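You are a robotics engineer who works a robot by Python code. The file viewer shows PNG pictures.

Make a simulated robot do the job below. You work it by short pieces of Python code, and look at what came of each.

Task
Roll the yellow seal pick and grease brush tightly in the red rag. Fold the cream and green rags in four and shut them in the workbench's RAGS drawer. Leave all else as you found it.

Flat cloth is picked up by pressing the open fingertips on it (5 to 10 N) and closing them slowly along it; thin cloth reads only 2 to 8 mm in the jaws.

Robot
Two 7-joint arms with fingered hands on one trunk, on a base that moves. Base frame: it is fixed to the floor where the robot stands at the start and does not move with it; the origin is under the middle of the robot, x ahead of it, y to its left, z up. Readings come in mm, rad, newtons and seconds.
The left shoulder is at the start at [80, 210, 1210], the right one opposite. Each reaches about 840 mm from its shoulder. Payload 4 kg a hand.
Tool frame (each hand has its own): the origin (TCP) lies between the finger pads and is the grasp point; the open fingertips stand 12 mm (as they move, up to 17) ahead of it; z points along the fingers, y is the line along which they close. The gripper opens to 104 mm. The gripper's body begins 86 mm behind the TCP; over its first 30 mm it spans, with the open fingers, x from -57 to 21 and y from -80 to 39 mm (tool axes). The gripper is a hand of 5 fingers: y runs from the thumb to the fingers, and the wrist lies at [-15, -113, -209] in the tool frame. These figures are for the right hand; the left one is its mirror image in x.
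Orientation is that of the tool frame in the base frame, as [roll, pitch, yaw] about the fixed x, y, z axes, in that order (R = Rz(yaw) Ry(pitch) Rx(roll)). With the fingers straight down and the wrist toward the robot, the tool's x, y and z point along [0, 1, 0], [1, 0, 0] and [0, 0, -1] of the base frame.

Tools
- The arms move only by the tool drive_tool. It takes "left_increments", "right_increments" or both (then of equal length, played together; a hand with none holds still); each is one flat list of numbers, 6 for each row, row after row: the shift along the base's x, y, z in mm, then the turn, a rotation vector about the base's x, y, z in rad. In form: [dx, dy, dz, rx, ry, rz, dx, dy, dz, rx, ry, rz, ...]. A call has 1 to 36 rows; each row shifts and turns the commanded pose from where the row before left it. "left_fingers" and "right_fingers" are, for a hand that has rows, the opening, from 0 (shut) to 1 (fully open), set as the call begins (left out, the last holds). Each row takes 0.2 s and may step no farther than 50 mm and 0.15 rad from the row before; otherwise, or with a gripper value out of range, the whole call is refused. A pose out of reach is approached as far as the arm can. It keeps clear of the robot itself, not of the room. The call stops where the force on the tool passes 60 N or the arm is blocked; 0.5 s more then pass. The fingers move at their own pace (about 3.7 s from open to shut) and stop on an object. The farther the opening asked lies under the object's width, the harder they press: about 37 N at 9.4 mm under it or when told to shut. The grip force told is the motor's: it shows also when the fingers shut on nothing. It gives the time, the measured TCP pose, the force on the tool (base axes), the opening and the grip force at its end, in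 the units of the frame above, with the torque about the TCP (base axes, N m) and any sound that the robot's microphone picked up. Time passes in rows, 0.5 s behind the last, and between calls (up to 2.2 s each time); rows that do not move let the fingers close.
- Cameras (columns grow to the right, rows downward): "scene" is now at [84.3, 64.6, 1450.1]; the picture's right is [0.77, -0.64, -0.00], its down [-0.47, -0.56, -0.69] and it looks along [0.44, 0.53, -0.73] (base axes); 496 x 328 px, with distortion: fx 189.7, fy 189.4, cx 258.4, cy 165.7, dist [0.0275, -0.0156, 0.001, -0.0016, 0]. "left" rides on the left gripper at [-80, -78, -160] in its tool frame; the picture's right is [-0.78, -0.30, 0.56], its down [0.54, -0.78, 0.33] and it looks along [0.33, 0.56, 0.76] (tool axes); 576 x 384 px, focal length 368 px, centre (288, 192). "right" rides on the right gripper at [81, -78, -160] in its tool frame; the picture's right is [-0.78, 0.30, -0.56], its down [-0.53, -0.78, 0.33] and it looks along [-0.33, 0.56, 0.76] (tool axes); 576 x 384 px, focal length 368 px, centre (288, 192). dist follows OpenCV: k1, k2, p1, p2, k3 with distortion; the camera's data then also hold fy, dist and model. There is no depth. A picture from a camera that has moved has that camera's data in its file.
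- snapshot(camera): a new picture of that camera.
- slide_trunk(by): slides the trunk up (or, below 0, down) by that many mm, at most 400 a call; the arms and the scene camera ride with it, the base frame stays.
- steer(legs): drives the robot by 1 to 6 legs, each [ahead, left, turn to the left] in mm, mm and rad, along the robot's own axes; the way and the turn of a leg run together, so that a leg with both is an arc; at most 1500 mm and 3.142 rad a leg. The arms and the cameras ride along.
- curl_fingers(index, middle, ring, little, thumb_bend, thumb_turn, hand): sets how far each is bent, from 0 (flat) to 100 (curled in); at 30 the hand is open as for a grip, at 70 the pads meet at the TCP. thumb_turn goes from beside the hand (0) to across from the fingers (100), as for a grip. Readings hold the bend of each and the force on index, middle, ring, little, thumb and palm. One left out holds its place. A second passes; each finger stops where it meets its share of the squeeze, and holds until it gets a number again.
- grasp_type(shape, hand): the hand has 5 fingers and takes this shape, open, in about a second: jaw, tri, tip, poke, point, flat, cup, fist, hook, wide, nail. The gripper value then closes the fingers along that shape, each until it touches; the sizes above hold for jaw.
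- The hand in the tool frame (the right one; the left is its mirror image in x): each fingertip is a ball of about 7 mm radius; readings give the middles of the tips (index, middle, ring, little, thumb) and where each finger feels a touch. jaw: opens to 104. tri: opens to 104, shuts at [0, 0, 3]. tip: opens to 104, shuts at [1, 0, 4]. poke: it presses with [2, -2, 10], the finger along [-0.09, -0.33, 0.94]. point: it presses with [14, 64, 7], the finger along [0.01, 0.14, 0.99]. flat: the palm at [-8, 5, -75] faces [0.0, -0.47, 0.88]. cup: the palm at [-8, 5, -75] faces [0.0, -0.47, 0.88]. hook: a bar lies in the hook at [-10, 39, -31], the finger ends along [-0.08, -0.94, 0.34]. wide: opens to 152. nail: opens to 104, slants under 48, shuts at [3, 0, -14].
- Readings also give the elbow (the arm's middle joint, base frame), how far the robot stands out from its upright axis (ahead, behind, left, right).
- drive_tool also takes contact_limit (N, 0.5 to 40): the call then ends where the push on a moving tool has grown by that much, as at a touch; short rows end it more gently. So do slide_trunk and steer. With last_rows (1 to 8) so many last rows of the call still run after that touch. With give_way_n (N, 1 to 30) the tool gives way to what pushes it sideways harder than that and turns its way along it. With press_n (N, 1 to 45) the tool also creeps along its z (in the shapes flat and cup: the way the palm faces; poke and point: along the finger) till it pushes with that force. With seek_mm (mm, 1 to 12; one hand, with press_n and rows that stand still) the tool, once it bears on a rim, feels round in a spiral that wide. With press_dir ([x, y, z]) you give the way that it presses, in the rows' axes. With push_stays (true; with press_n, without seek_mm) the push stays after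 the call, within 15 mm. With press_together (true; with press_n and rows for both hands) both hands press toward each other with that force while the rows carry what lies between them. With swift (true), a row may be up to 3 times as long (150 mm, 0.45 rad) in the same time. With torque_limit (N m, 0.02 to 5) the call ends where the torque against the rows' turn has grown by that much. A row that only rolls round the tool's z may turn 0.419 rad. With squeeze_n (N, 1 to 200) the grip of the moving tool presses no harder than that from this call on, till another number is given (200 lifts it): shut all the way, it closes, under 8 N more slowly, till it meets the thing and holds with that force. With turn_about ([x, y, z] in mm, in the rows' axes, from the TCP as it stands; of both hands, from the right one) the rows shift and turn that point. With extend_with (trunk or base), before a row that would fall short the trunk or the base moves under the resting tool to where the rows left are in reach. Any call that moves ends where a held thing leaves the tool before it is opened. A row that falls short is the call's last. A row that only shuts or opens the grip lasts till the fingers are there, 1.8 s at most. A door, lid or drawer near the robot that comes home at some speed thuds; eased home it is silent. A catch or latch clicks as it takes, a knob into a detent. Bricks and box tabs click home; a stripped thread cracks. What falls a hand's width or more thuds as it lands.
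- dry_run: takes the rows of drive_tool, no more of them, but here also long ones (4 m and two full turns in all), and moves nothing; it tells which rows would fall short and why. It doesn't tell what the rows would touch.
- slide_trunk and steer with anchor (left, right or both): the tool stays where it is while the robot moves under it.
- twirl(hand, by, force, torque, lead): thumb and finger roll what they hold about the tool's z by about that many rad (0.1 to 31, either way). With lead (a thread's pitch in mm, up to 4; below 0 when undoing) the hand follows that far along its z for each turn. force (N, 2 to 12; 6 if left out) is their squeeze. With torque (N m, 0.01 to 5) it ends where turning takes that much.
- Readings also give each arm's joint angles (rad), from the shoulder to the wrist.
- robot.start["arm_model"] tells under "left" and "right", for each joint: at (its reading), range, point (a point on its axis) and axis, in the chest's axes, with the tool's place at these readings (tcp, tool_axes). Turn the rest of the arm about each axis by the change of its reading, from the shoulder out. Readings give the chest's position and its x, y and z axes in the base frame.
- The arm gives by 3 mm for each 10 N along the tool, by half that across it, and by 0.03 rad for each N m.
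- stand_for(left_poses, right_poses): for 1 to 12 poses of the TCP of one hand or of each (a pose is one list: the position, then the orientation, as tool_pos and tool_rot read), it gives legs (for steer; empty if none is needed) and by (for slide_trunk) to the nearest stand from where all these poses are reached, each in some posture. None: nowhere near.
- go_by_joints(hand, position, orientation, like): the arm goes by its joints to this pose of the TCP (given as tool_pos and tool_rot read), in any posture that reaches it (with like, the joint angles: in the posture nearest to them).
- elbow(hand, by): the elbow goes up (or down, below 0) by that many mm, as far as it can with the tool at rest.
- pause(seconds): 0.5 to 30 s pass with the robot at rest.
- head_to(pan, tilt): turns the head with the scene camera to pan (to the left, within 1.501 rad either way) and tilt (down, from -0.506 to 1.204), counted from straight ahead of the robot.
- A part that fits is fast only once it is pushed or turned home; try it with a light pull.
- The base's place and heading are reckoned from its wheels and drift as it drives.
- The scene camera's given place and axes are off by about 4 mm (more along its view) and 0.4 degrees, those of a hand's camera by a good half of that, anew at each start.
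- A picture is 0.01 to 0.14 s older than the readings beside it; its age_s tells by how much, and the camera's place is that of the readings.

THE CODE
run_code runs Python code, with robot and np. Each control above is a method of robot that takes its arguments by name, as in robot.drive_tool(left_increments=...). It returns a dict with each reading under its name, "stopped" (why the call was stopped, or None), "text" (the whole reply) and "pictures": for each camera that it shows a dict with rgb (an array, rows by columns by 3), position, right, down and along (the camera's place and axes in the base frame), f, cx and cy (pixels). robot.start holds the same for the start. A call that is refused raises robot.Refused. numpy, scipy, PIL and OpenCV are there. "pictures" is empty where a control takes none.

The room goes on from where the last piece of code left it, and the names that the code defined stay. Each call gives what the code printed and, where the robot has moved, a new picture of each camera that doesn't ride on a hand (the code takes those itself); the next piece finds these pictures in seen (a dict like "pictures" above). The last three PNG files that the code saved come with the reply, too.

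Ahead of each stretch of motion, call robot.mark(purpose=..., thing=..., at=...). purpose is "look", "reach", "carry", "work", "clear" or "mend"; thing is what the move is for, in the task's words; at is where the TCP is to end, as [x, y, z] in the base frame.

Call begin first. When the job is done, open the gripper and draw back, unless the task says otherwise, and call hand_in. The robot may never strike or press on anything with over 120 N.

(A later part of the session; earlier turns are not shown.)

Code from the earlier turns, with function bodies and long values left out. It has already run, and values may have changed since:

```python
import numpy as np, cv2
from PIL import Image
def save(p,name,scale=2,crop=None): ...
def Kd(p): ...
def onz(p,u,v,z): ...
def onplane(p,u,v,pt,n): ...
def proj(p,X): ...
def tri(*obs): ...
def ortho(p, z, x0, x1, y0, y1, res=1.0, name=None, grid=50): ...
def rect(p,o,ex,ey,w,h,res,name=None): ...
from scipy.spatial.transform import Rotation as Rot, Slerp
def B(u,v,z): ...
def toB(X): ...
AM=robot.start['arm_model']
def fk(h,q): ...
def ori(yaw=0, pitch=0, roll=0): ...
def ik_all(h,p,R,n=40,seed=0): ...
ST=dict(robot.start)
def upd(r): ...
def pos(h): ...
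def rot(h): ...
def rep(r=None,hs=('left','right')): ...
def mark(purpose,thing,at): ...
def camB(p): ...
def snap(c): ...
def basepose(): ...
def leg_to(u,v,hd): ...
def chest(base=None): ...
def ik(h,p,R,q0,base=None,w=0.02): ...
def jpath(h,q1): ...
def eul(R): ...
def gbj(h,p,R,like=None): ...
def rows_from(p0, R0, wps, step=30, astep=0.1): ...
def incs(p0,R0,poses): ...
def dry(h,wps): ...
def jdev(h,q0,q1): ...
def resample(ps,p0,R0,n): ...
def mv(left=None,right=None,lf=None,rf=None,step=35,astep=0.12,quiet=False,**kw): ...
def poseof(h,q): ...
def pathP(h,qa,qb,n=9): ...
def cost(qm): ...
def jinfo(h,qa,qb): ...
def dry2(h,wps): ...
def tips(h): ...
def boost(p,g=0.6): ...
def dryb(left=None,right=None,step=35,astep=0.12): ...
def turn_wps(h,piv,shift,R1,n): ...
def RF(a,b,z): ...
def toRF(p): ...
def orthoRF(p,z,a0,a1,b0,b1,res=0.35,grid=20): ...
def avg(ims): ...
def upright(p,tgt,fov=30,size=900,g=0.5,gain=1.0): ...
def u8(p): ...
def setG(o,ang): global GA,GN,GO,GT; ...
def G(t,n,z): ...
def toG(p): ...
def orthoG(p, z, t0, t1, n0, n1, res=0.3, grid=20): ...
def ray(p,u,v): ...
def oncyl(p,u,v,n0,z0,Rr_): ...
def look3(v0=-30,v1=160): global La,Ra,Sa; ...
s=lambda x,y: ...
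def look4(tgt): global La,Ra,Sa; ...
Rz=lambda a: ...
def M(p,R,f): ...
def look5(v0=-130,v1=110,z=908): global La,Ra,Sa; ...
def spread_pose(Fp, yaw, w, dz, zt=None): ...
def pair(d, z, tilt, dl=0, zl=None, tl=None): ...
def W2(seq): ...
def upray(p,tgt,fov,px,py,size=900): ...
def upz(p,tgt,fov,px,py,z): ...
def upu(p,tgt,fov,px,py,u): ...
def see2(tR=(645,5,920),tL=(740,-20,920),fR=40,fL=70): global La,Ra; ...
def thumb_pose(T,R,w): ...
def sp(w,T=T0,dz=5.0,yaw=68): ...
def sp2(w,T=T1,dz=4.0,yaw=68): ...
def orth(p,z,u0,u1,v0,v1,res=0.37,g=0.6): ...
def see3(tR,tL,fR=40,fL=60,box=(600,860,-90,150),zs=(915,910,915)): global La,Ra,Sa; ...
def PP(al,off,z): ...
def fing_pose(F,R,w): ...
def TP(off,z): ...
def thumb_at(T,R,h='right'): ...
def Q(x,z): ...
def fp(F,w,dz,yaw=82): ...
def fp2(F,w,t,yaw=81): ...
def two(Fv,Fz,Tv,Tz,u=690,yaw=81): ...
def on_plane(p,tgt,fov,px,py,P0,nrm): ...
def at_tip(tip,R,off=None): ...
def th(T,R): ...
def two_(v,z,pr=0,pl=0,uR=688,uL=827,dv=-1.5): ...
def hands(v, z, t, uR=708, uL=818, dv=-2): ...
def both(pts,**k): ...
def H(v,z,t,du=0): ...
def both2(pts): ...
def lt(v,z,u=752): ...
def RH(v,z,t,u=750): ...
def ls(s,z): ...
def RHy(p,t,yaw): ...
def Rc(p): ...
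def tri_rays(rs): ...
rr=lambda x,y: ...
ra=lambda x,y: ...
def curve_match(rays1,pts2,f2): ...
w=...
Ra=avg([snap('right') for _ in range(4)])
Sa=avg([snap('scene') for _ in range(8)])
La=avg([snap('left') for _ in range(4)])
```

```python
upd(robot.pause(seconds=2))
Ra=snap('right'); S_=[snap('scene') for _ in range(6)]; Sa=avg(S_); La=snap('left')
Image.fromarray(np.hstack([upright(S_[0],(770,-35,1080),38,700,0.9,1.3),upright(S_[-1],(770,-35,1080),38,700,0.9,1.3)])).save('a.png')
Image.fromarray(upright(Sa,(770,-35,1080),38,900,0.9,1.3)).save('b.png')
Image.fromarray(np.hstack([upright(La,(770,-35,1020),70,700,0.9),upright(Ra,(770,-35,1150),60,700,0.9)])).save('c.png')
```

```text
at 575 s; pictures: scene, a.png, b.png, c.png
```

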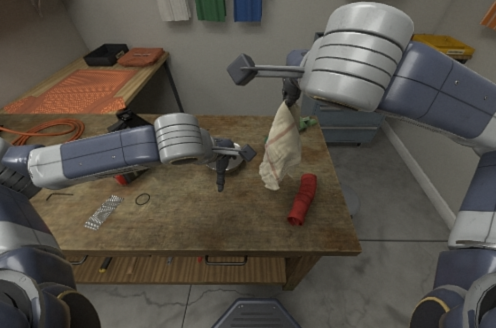

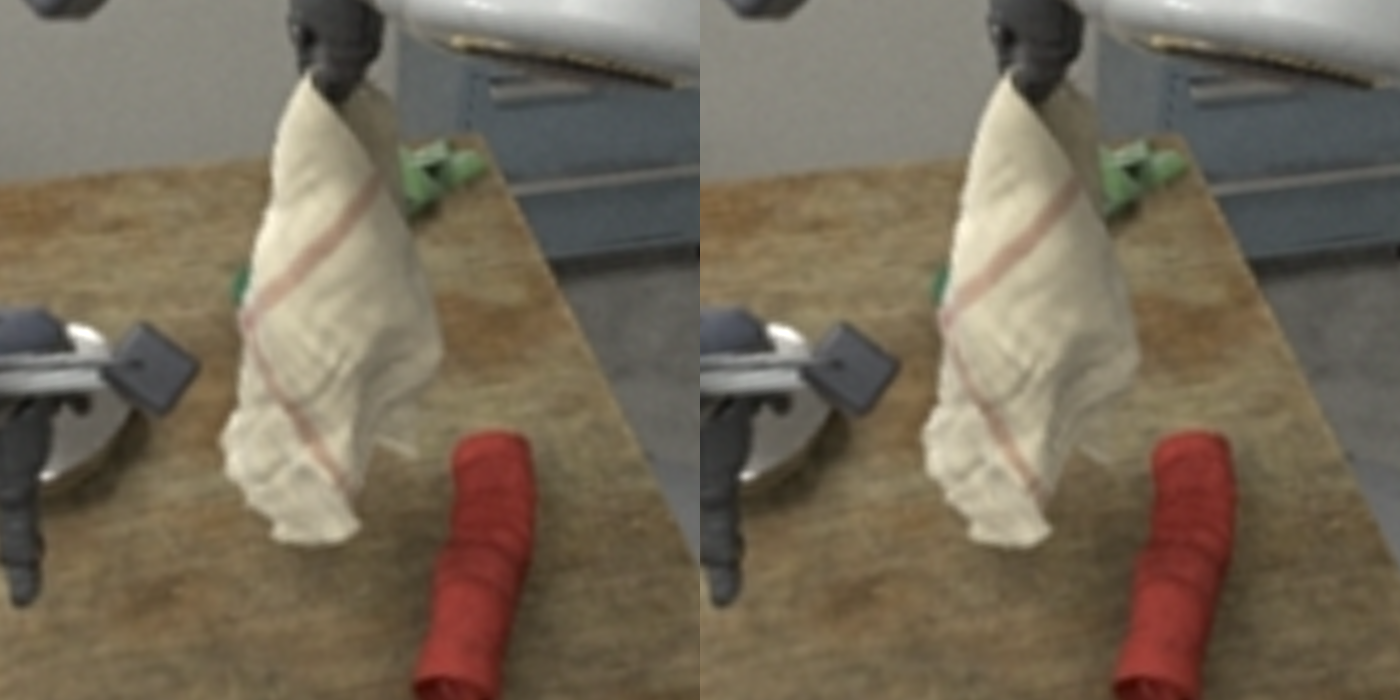

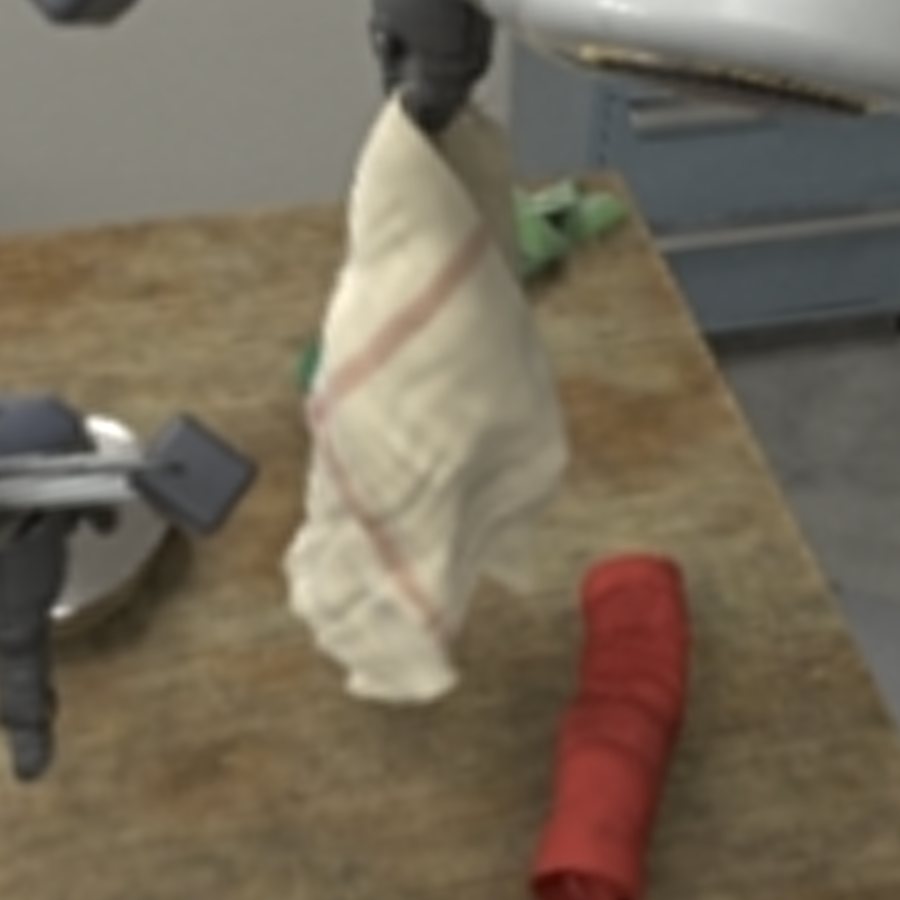

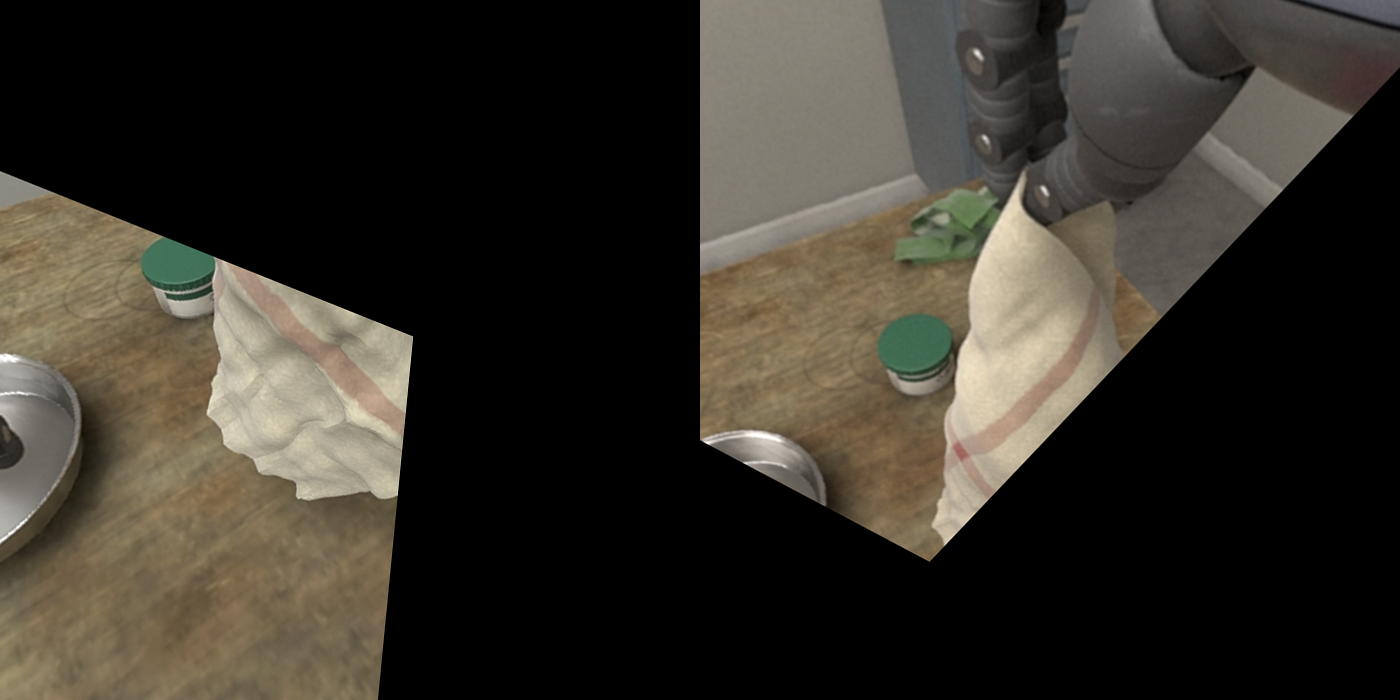

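```python
LL=[];SS=[]
for k in range(4):
    LL.append(snap('left')); SS.append(snap('scene'))
Image.fromarray(np.hstack([upright(p_,(770,-15,1000),45,450,0.9) for p_ in LL])).save('a.png')
Image.fromarray(np.hstack([upright(p_,(770,-35,1080),38,450,0.9,1.3) for p_ in SS])).save('b.png')
print([p_.get('age_s') for p_ in LL])
```

```text
[0.02, 0.02, 0.02, 0.02]
at 575 s; pictures: a.png, b.png
```

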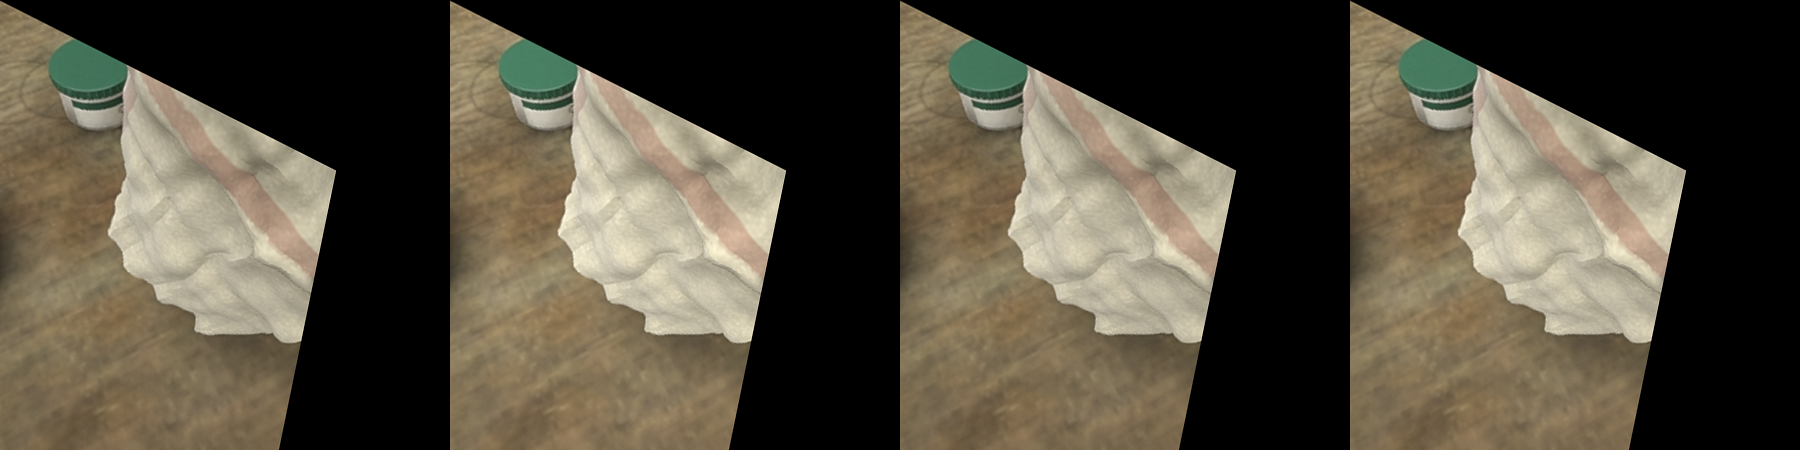

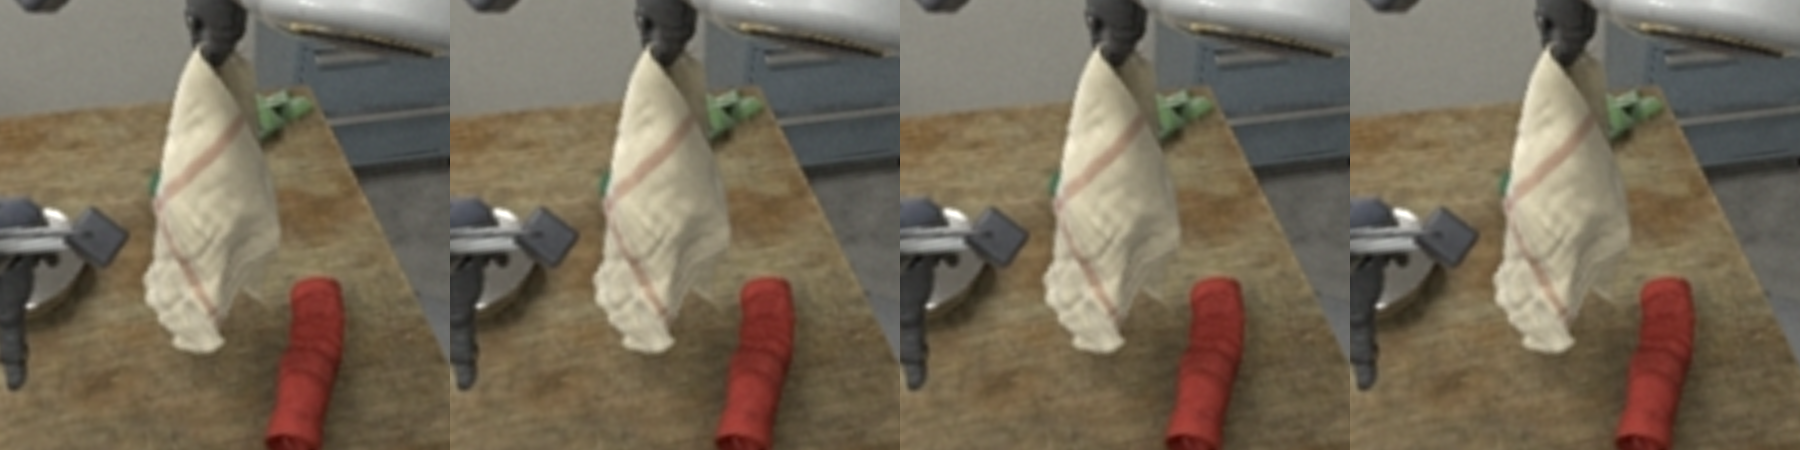

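```python
qr=np.array(ST['right_joint angles']); ql=np.array(ST['left_joint angles'])
print(AM['right']['range'])
for yaw in (110,125,140):
  for pit in (0,15,30):
    q,i=ik('right',(720,30,1245),ori(yaw,pit),qr); print(yaw,pit,q.round(2),i)
for yw in (-20,-40):
  for P in ((800,140,1080),(765,62,1045)):
    q,i=ik('left',P,ori(yw,0,-62),ql); print('L',yw,P,q.round(2),i)
print(ql)
```

```text
[[-1.8675, 1.8675], [-1.15192, 2.16421], [-2.56563, 2.56563], [0.03491, 2.56563], [-2.86234, 2.86234], [-2.00713, 2.00713], [-3.00197, 3.00197]]
110 0 [ 0.22  1.73 -0.8   1.17  1.94 -1.89 -0.68] {'err': 0.0, 'rerr': 0.0, 'marg': 0.12, 'elb': array([ 664., -256., 1243.]), 'wr': array([ 773.,  -72., 1454.])}
110 15 [ 0.24  1.54 -0.62  1.23  1.94 -1.84 -0.68] {'err': 0.0, 'rerr': 0.0, 'marg': 0.17, 'elb': array([ 663., -261., 1185.]), 'wr': array([ 790., -119., 1418.])}
110 30 [ 0.24  1.35 -0.46  1.28  1.96 -1.78 -0.69] {'err': 0.0, 'rerr': 0.0, 'marg': 0.22, 'elb': array([ 654., -254., 1128.]), 'wr': array([ 803., -156., 1370.])}
125 0 [ 0.17  1.78 -0.89  1.03  2.07 -1.97 -0.94] {'err': 0.0, 'rerr': 0.001, 'marg': 0.04, 'elb': array([ 664., -242., 1261.]), 'wr': array([ 797.,  -54., 1454.])}
125 15 [ 0.19  1.62 -0.73  1.03  2.1  -1.95 -0.93] {'err': 0.0, 'rerr': 0.0, 'marg': 0.06, 'elb': array([ 668., -246., 1211.]), 'wr': array([ 826.,  -96., 1418.])}
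125 30 [ 0.18  1.46 -0.57  1.03  2.13 -1.92 -0.91] {'err': 0.0, 'rerr': 0.0, 'marg': 0.08, 'elb': array([ 665., -241., 1160.]), 'wr': array([ 849., -128., 1370.])}
140 0 [ 0.14  1.92 -1.17  0.89  2.33 -2.01 -1.27] {'err': 0.0, 'rerr': 0.001, 'marg': 0.0, 'elb': array([ 654., -236., 1305.]), 'wr': array([ 816.,  -32., 1454.])}
140 15 [ 0.17  1.82 -1.14  0.82  2.48 -2.01 -1.28] {'err': 0.0, 'rerr': 0.001, 'marg': 0.0, 'elb': array([ 661., -245., 1276.]), 'wr': array([ 855.,  -64., 1418.])}
140 30 [ 0.18  1.69 -1.07  0.77  2.59 -2.01 -1.26] {'err': 0.1, 'rerr': 0.002, 'marg': 0.0, 'elb': array([ 666., -248., 1238.]), 'wr': array([ 885.,  -89., 1370.])}
L -20 (800, 140, 1080) [ 0.89  0.92 -0.94  1.53  1.74 -1.27  0.37] {'err': 0.0, 'rerr': 0.0, 'marg': 0.74, 'elb': array([ 506.,  433., 1019.]), 'wr': array([ 759.,  359., 1165.])}
L -20 (765, 62, 1045) [ 0.9   0.81 -1.15  1.72  1.59 -1.06  0.49] {'err': 0.0, 'rerr': 0.0, 'marg': 0.84, 'elb': array([ 492.,  421., 1000.]), 'wr': array([ 724.,  281., 1130.])}
L -40 (800, 140, 1080) [ 0.67  1.05 -0.84  1.17  1.92 -1.57  0.06] {'err': 0.0, 'rerr': 0.0, 'marg': 0.44, 'elb': array([ 563.,  413., 1050.]), 'wr': array([ 836.,  360., 1165.])}
L -40 (765, 62, 1045) [ 0.65  0.91 -0.96  1.39  1.83 -1.37  0.15] {'err': 0.0, 'rerr': 0.0, 'marg': 0.64, 'elb': array([ 547.,  395., 1017.]), 'wr': array([ 801.,  282., 1130.])}
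[ 0.695  1.576 -1.408  2.073  1.049 -1.464  1.197]
at 575 s; pictures: none, as the robot has not moved
```

```python
def ease(p0,R0,p1,R1,n):
    p0=np.array(p0,float);p1=np.array(p1,float); rv=Rot.from_matrix(R1@R0.T).as_rotvec()
    out=[]
    for k in range(1,n+1):
        x=k/n; s=0.5*(x+ (x*x*(3-2*x)))
        out.append((p0+(p1-p0)*s,Rot.from_rotvec(rv*s).as_matrix()@R0,1))
    return out
def ease_ori(p0,e0,p1,e1,n,mix=0.7):
    p0=np.array(p0,float);p1=np.array(p1,float);e0=np.array(e0,float);e1=np.array(e1,float)
    out=[]
    for k in range(1,n+1):
        x=k/n; s=(1-mix)*x+mix*(x*x*(3-2*x))
        out.append((p0+(p1-p0)*s,ori(*(e0+(e1-e0)*s)),1))
    return out
wr=ease_ori(pos('right'),(0,25,0),(720,25,1222),(120,22,0),22)
wl=ease_ori(pos('left'),(-10,0,0),(805,175,1065),(-30,0,-62),13)+[(None,None,9)]
dryb(left=wl,right=wr)
```

```text
22 ['every row is in reach']
at 575 s; pictures: scene
```

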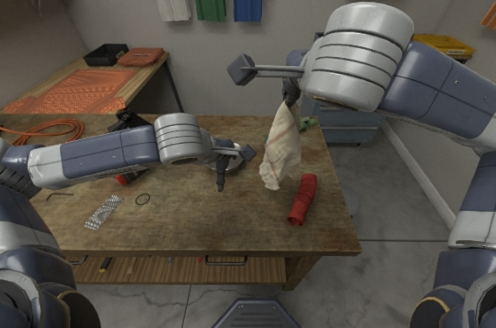

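```python
mark('reach','cream rag',(805,175,1065))
upd(robot.grasp_type(shape='tri',hand='left'))
r=mv(left=wl,right=wr,lf=0.45)
upd(robot.pause(seconds=1.5))
Ra=snap('right'); Sa=avg([snap('scene') for _ in range(4)]); La=snap('left')
Image.fromarray(upright(Sa,(730,30,1070),45,900,0.9,1.3)).save('a.png')
Image.fromarray(upright(La,(740,40,1060),70,900,0.9)).save('b.png')
Image.fromarray(upright(Ra,(730,30,1120),70,900,0.9)).save('c.png')
```

```text
left p [ 805.2  175.1 1065. ] z [-0.44 -0.77 -0.47] y [ 0.87 -0.5   0.  ] F [-0.9  1.1 -1.4] w 46.8 gf 0.0 ff [0.0, 0.0, 0.0, 0.0, 0.0, 0.0] elb [ 520.  461. 1062.] q [ 0.91  1.08 -1.09  1.29  2.04 -1.36  0.08]
right p [ 720.4   24.9 1221.5] z [-0.19  0.33 -0.92] y [-0.46  0.8   0.38] F [ 1.5 -0.3  2.5] w 0.0 gf 14.5 ff [0.1, 0.0, 0.1, 0.1, 0.1, 0.0] elb [ 656. -269. 1166.] q [ 0.28  1.47 -0.69  1.17  2.11 -1.84 -0.88]
  > left joints allow a turn about the tool's z of: [1.222, -2.094]
  > right joints allow a turn about the tool's z of: [1.745, -0.524]
at 583 s; pictures: scene, a.png, b.png, c.png
```

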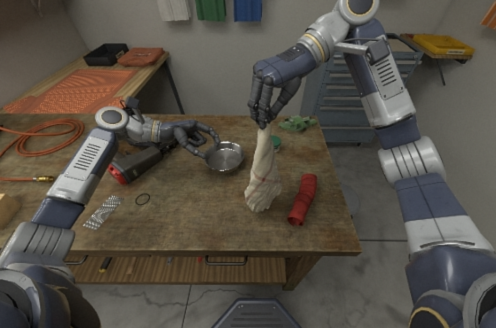

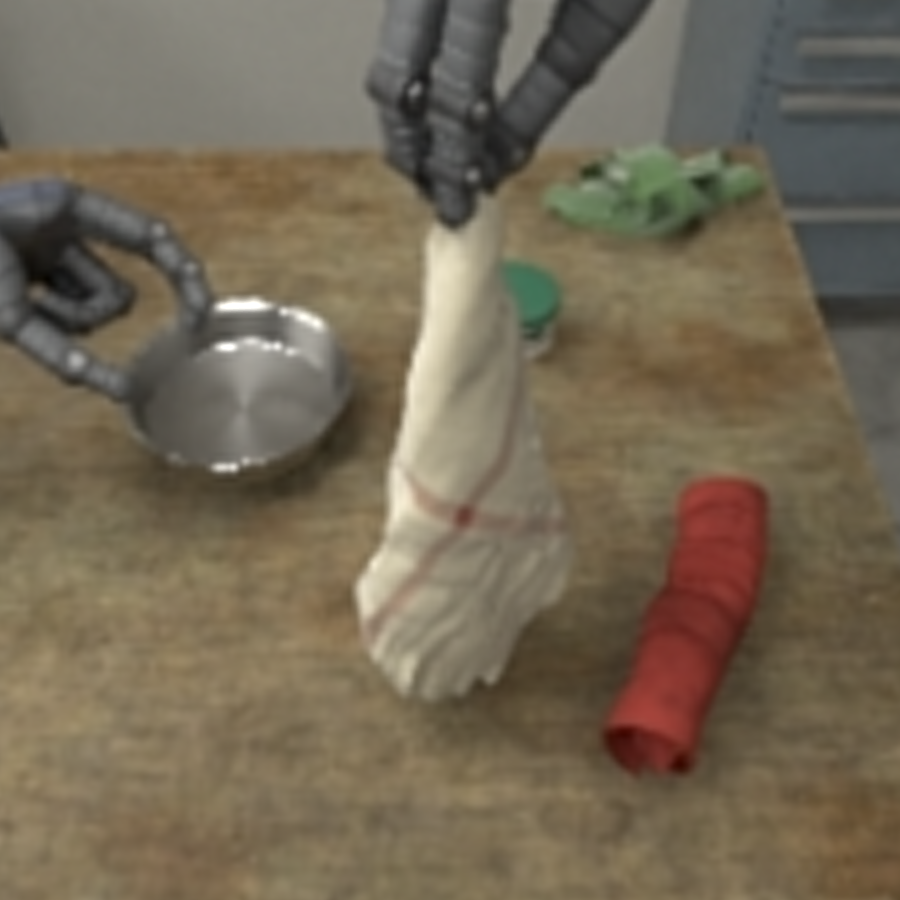

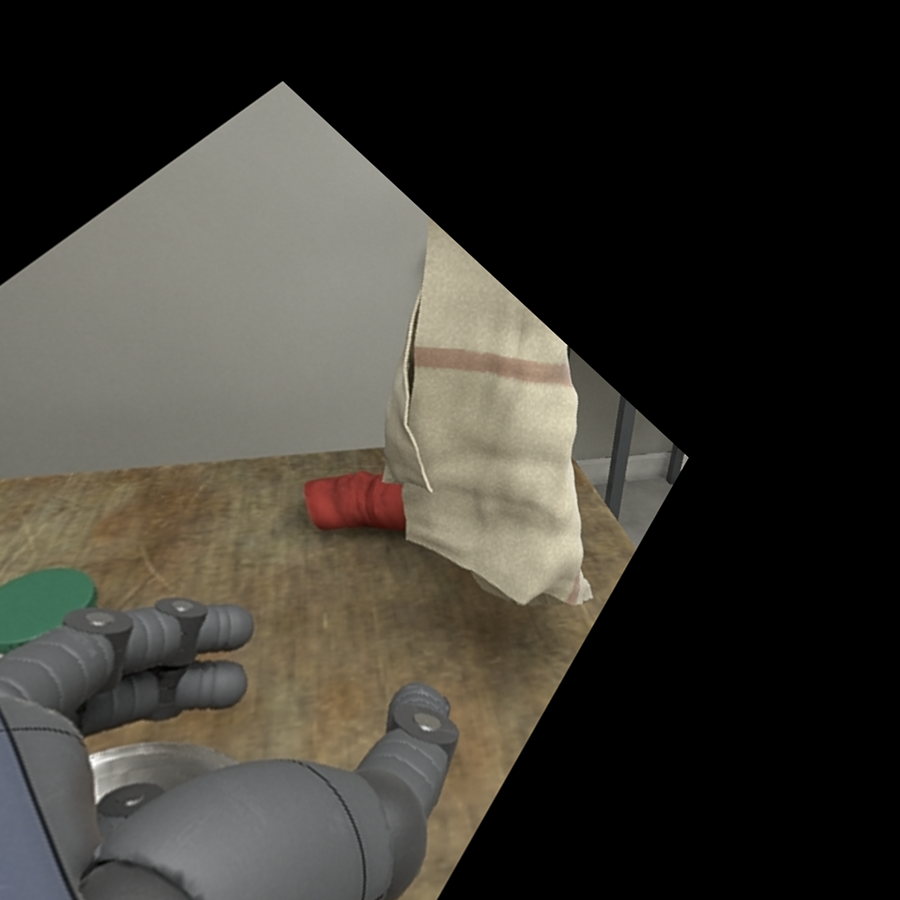

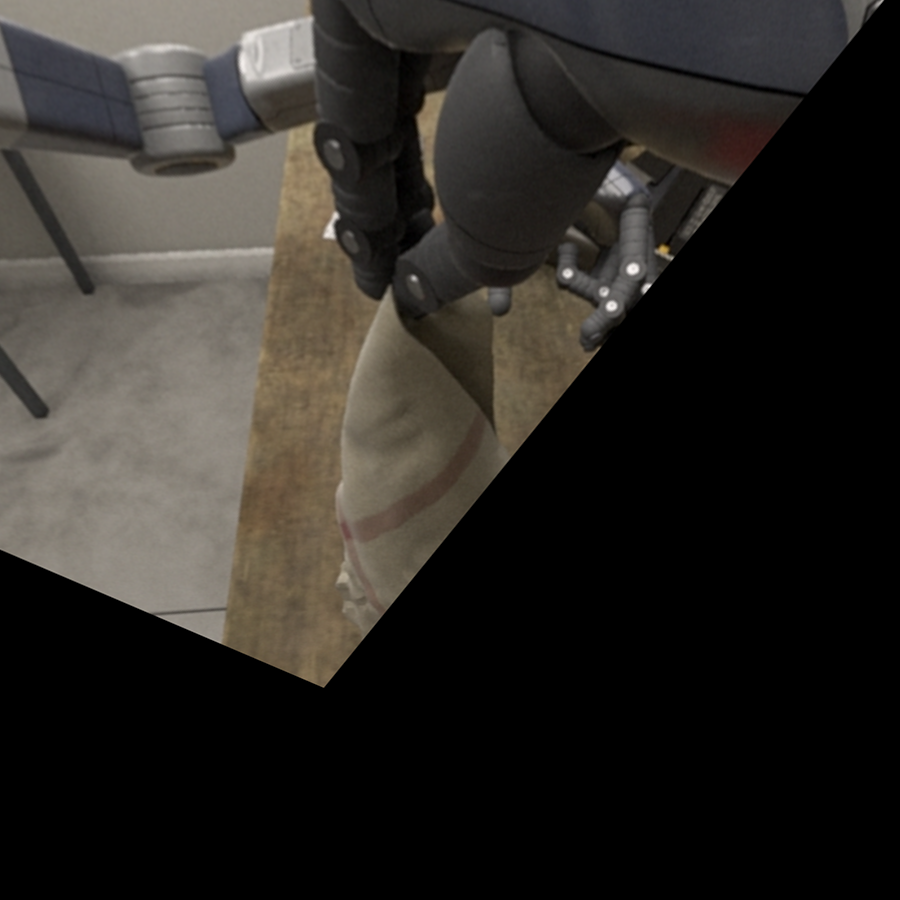

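```python
LA1=avg([snap('left') for _ in range(3)])
Image.fromarray(upright(LA1,(755,30,1045),36,1000,1.0)).save('a.png')
print(LA1['position'])
o,d=upray(La,(740,40,1060),70,430,490); print([ (o+d*t).round() for t in (260,280,300,320)])
o,d=upray(La,(740,40,1060),70,407,540); print([ (o+d*t).round() for t in (280,300,320,340)])
```

```text
[ 789.229  303.259 1211.4  ]
[array([ 757.,   88., 1070.]), array([ 754.,   71., 1059.]), array([ 752.,   55., 1048.]), array([ 750.,   38., 1037.])]
[array([ 766.,   82., 1041.]), array([ 765.,   66., 1029.]), array([ 763.,   50., 1017.]), array([ 762.,   35., 1005.])]
at 583 s; pictures: a.png
```

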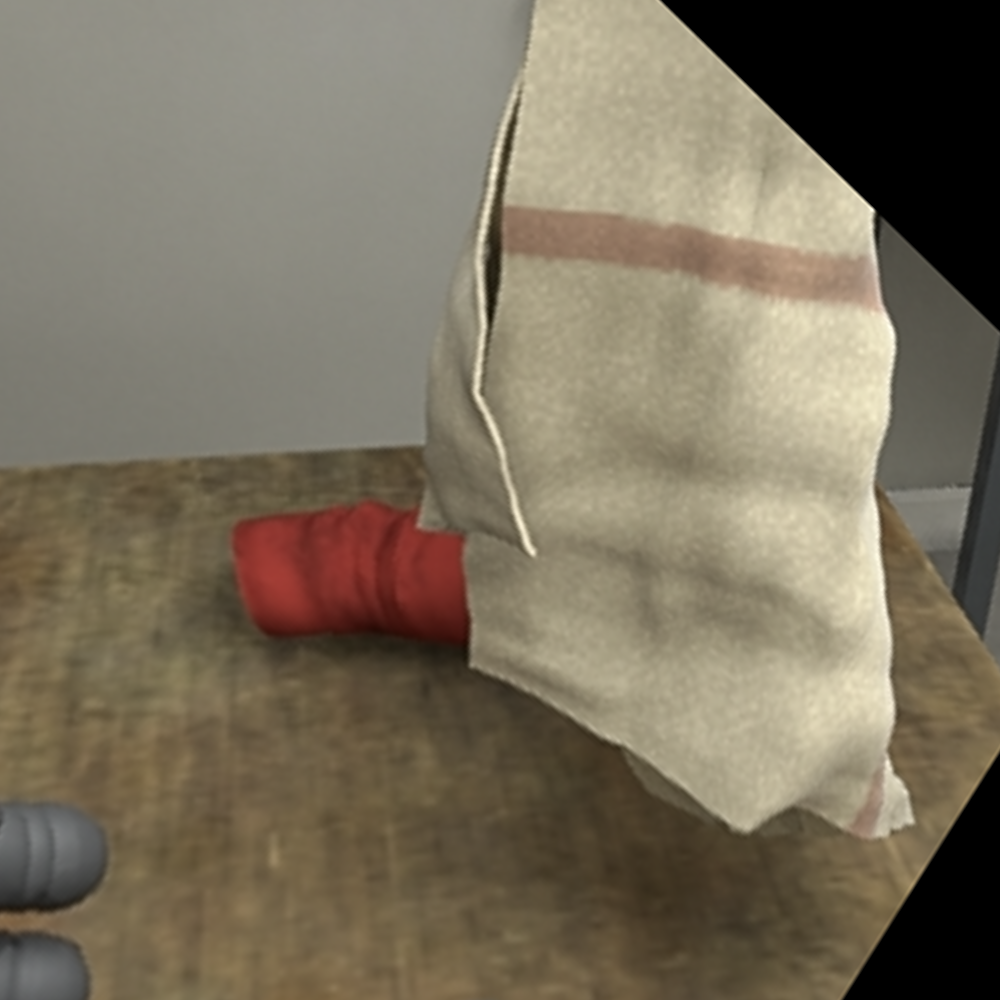

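```python
mark('reach','cream rag',(755,50,1055))
r=mv(left=[((760,140,1080),ori(0,0,-62),5)],lf=0.3)
LA2=avg([snap('left') for _ in range(3)])
Image.fromarray(upright(LA2,(755,40,1045),40,1000,1.0)).save('a.png')
print(LA2['position'],tips('left').round(1))
```

```text
left p [ 759.8  139.4 1080.2] z [ 0.   -0.88 -0.47] y [ 1.  0. -0.] F [-0.1 -0.5 -0.8] w 31.8 gf 0.1 ff [0.0, 0.0, 0.0, 0.0, 0.0, 0.1] elb [ 421.  480. 1032.] q [ 1.29  0.94 -1.34  2.02  1.44 -0.88  0.87]
  > left joints allow a turn about the tool's z of: [3.316, -2.967]
[ 681.804  241.465 1227.3  ] [[ 781.9  131.5 1085.9]
 [ 782.4  141.3 1070.9]
 [ 752.3  200.6 1084.7]
 [ 751.4  210.9 1076.5]
 [ 736.9  136.2 1079.3]]
at 585 s; pictures: scene, a.png
```

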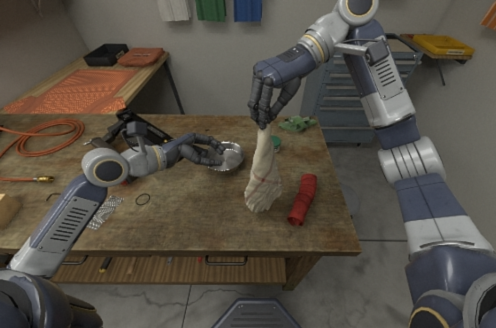

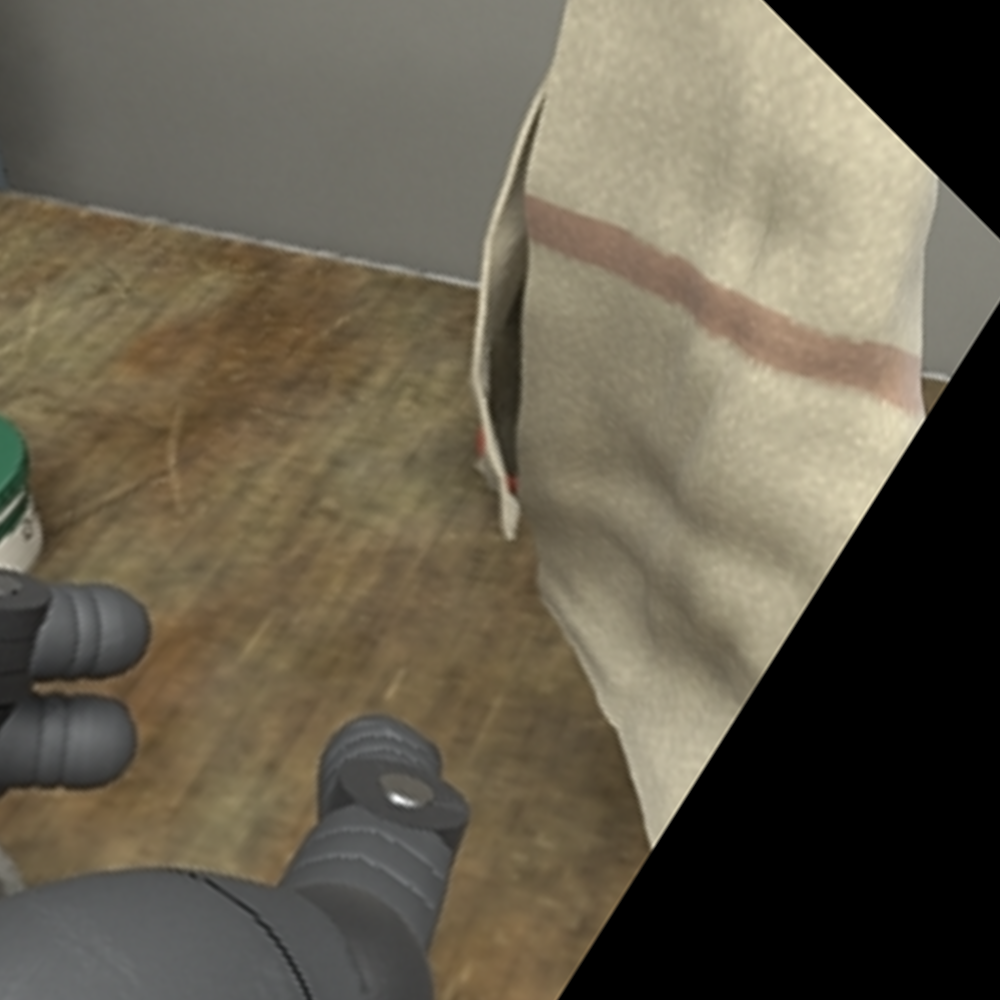

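```python
l1=lambda x,y: upray(LA1,(755,30,1045),36,x,y,1000)
l2=lambda x,y: upray(LA2,(755,40,1045),40,x,y,1000)
print('A',tri_rays([l1(533,555),l2(510,540)]))
print('kink',tri_rays([l1(478,395),l2(474,380)]))
print('AB pt',tri_rays([l1(417,526),l2(476,465)]))
print('C',tri_rays([l1(470,664),l2(540,592)]))
print('C stripe',tri_rays([l1(503,228),l2(526,215)]))
print('DA edge')
for b_ in curve_match([l1(520,510),l1(500,450),l1(483,320),l1(483,250),l1(497,150)],[(510,540),(503,480),(490,440),(476,380),(483,290),(492,230),(520,150),(543,90)],l2): print(b_)
print('DC edge')
for b_ in curve_match([l1(467,600),l1(463,540),l1(495,320)],[(540,592),(535,550),(520,500),(518,450),(523,350),(527,250),(526,200)],l2): print(b_)
```

```text
A (array([ 750.2,   47.1, 1041.6]), [0.2, 0.2])
kink (array([ 760.2,   40.3, 1074.6]), [0.6, 0.6])
AB pt (array([ 771.2,   11.3, 1027.9]), [0.1, 0.1])
C (array([758.7,  -1. , 979.4]), [0.4, 0.4])
C stripe (array([ 754.1,   28.3, 1104.3]), [0.0, 0.0])
DA edge
(array([ 752.5,   43.9, 1050.5]), [0.1, 0.1])
(array([ 756.5,   42.5, 1064. ]), [0.0, 0.0])
(array([ 759.1,   38.2, 1089.9]), [0.1, 0.1])
(array([ 758.7,   34.3, 1102.5]), [0.0, 0.0])
(array([ 755. ,   26.2, 1118.9]), [0.0, 0.0])
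DC edge
(array([ 759.5,    4.1, 1001.8]), [0.1, 0.1])
(array([ 760.9,   10.2, 1022.8]), [0.0, 0.0])
(array([ 755.2,   24.8, 1083.6]), [0.0, 0.0])
at 585 s; pictures: none, as the robot has not moved
```

```python
RLp=ori(8,0,-72); Pp=np.array([759,35.5,1056.])
r=mv(left=[(Pp-38*RLp[:,2],RLp,4),(Pp,RLp,4)],lf=0.16)
La=avg([snap('left') for _ in range(3)])
Image.fromarray(upright(La,(755,35,1052),36,1000,1.0)).save('a.png')
print(tips('left').round(1)[[0,1,4]])
```

```text
left p [ 759.4   34.6 1056. ] z [ 0.12 -0.94 -0.31] y [ 0.99  0.13 -0.01] F [-1.8  1.4  0.4] w 14.6 gf 0.1 ff [0.1, 0.1, 0.0, 0.0, 0.0, 0.1] elb [424. 395. 955.] q [ 1.12  0.56 -1.49  2.09  0.76 -0.73  1.27]
  > left joints allow a turn about the tool's z of: [4.014, -2.094]
[[ 774.6   30.  1062.9]
 [ 774.6   35.9 1046.4]
 [ 743.8   29.  1055. ]]
at 588 s; pictures: scene, a.png
```

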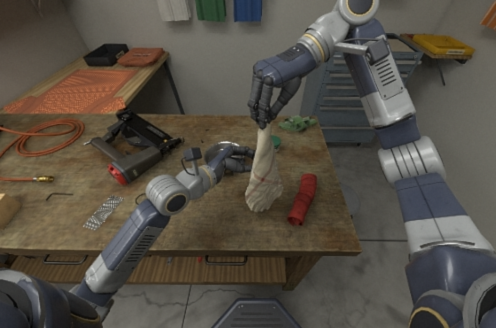

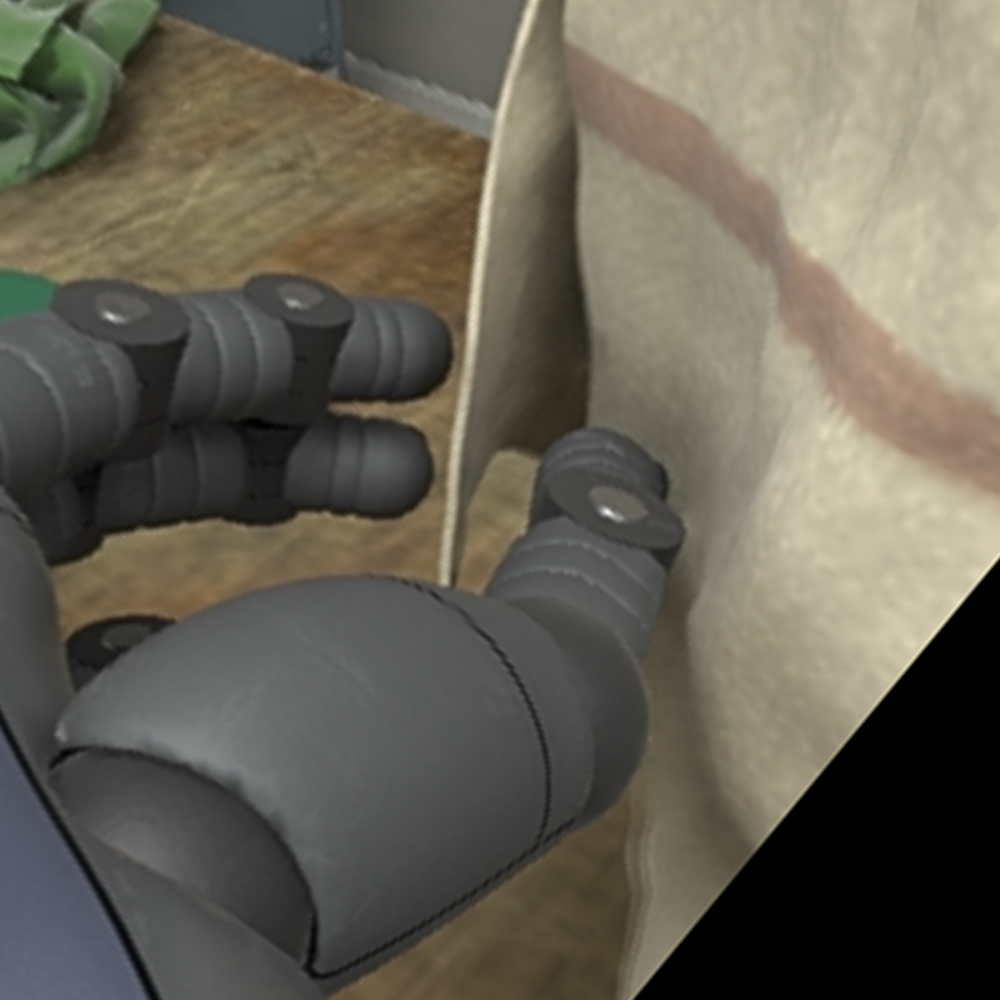

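```python
r=mv(left=[(None,None,5)],lf=0,squeeze_n=15)
La=avg([snap('left') for _ in range(3)])
Image.fromarray(upright(La,(755,35,1052),36,1000,1.0)).save('a.png')
print(tips('left').round(1)[[0,1,4]])
```

```text
left p [ 759.3   34.8 1056.2] z [ 0.12 -0.94 -0.31] y [ 0.99  0.13 -0.  ] F [-1.8  1.3  0.4] w 0.0 gf 14.8 ff [0.0, 0.1, 0.0, 0.0, 0.0, 0.0] elb [424. 395. 955.] q [ 1.12  0.56 -1.49  2.09  0.76 -0.73  1.27]
  > left joints allow a turn about the tool's z of: [4.014, -2.094]
[[ 761.1   27.9 1065.6]
 [ 760.7   34.8 1047.4]
 [ 753.4   30.2 1055. ]]
at 592 s; pictures: scene, a.png
```

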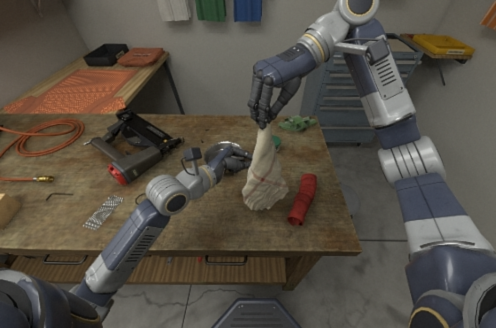

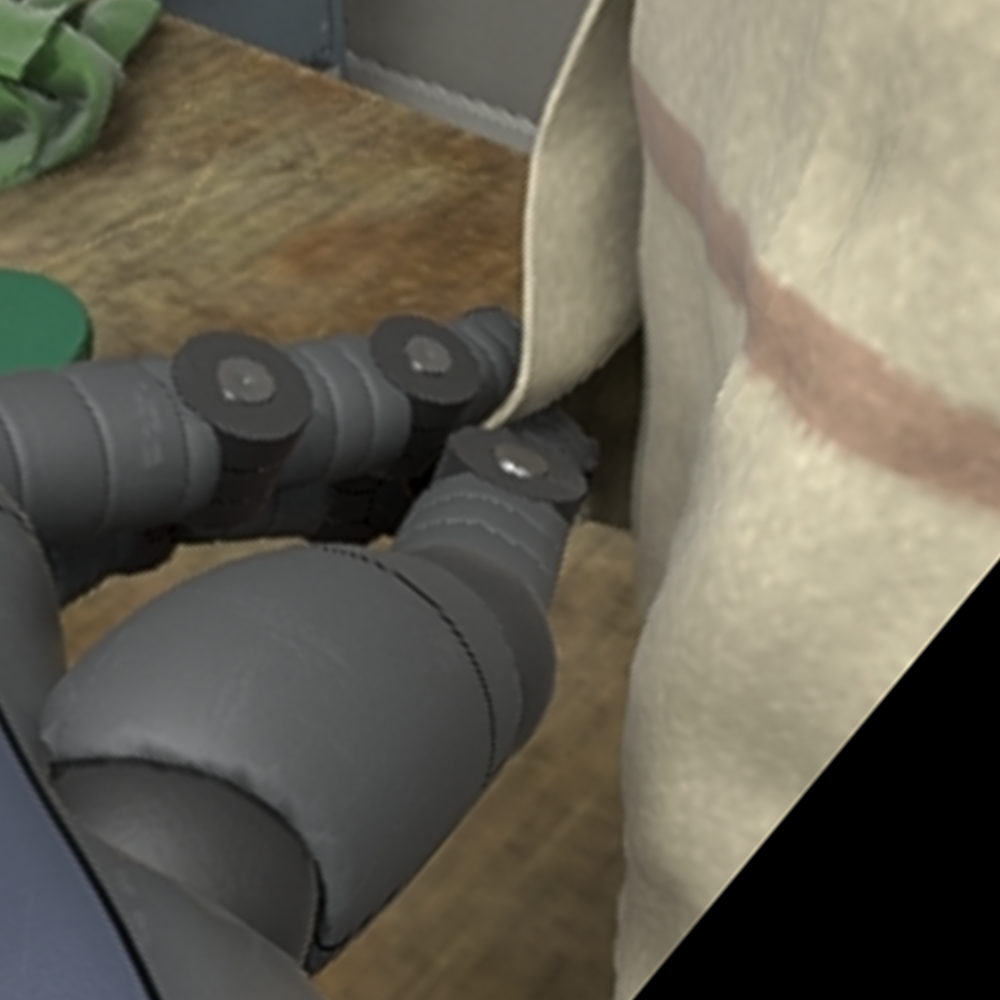

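```python
pr0=pos('right'); pl0=pos('left'); d0=pl0-pr0; L0=np.linalg.norm(d0); print(L0)
pr1=np.array([680,165,1180.]); d1=np.array([0,168.,0])
n=22; wr=[];wl=[]
ax=np.cross(d0,d1); ang=np.arccos(d0@d1/L0/168); ax/=np.linalg.norm(ax)
for k in range(1,n+1):
    x=k/n; s=0.3*x+0.7*x*x*(3-2*x)
    p=pr0+(pr1-pr0)*s; d=Rot.from_rotvec(ax*ang*s).apply(d0/L0)*(L0+(168-L0)*s-4*np.sin(np.pi*s))
    wr.append((p,ori(120+(32-120)*s,22-10*s,0),1)); wl.append((p+d,ori(8-33*s,12*s,-72*(1-s)),1))
dryb(left=wl,right=wr)
# camera-to-camera clearance
print([round(float(np.linalg.norm((a[0]+a[1]@np.array([81,-78,-160]))-(b[0]+b[1]@np.array([-80,-78,-160]))))) for a,b in zip(wr,wl)])
```

```text
170.27251686634563
22 ['every row is in reach']
[326, 325, 324, 321, 318, 314, 308, 301, 292, 282, 270, 256, 241, 226, 210, 194, 179, 166, 154, 144, 136, 131]
at 592 s; pictures: scene
```

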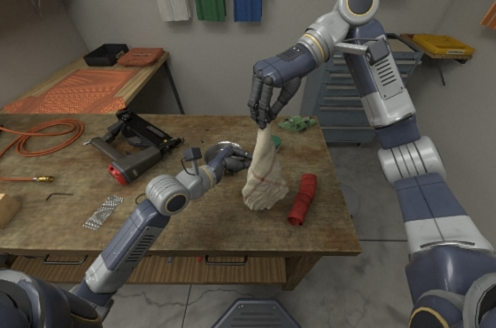

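```python
mark('work','cream rag',(680,333,1180))
r=mv(left=wl,right=wr)
upd(robot.pause(seconds=1.0))
Ra=snap('right'); Sa=avg([snap('scene') for _ in range(3)]); La=snap('left')
Image.fromarray(upright(Sa,(680,245,1060),50,900,0.9,1.3)).save('a.png')
Image.fromarray(np.hstack([upright(La,(680,245,1100),80,700,0.9),upright(Ra,(680,245,1100),80,700,0.9)])).save('b.png')
```

```text
left p [ 679.4  334.8 1179.5] z [ 0.19 -0.09 -0.98] y [ 0.88 -0.42  0.21] F [ 0.2  0.8 -0.1] w 0.0 gf 15.1 ff [0.1, 0.0, 0.0, 0.1, 0.0, 0.0] elb [ 353.  541. 1168.] q [ 1.59  1.48 -0.81  2.03  1.81 -1.44  0.05]
right p [ 679.   166.1 1180.3] z [ 0.18  0.11 -0.98] y [0.83 0.52 0.21] F [ 0.1 -1.4  1.8] w 0.0 gf 15.3 ff [0.0, 0.1, 0.0, 0.0, 0.1, 0.1] elb [ 662. -202. 1292.] q [ 0.03  1.87 -1.21  1.81  1.13 -1.57  1.21]
  > left joints allow a turn about the tool's z of: [1.745, -0.698]
  > right joints allow a turn about the tool's z of: [0.698, -2.618]
at 598 s; pictures: scene, a.png, b.png
```

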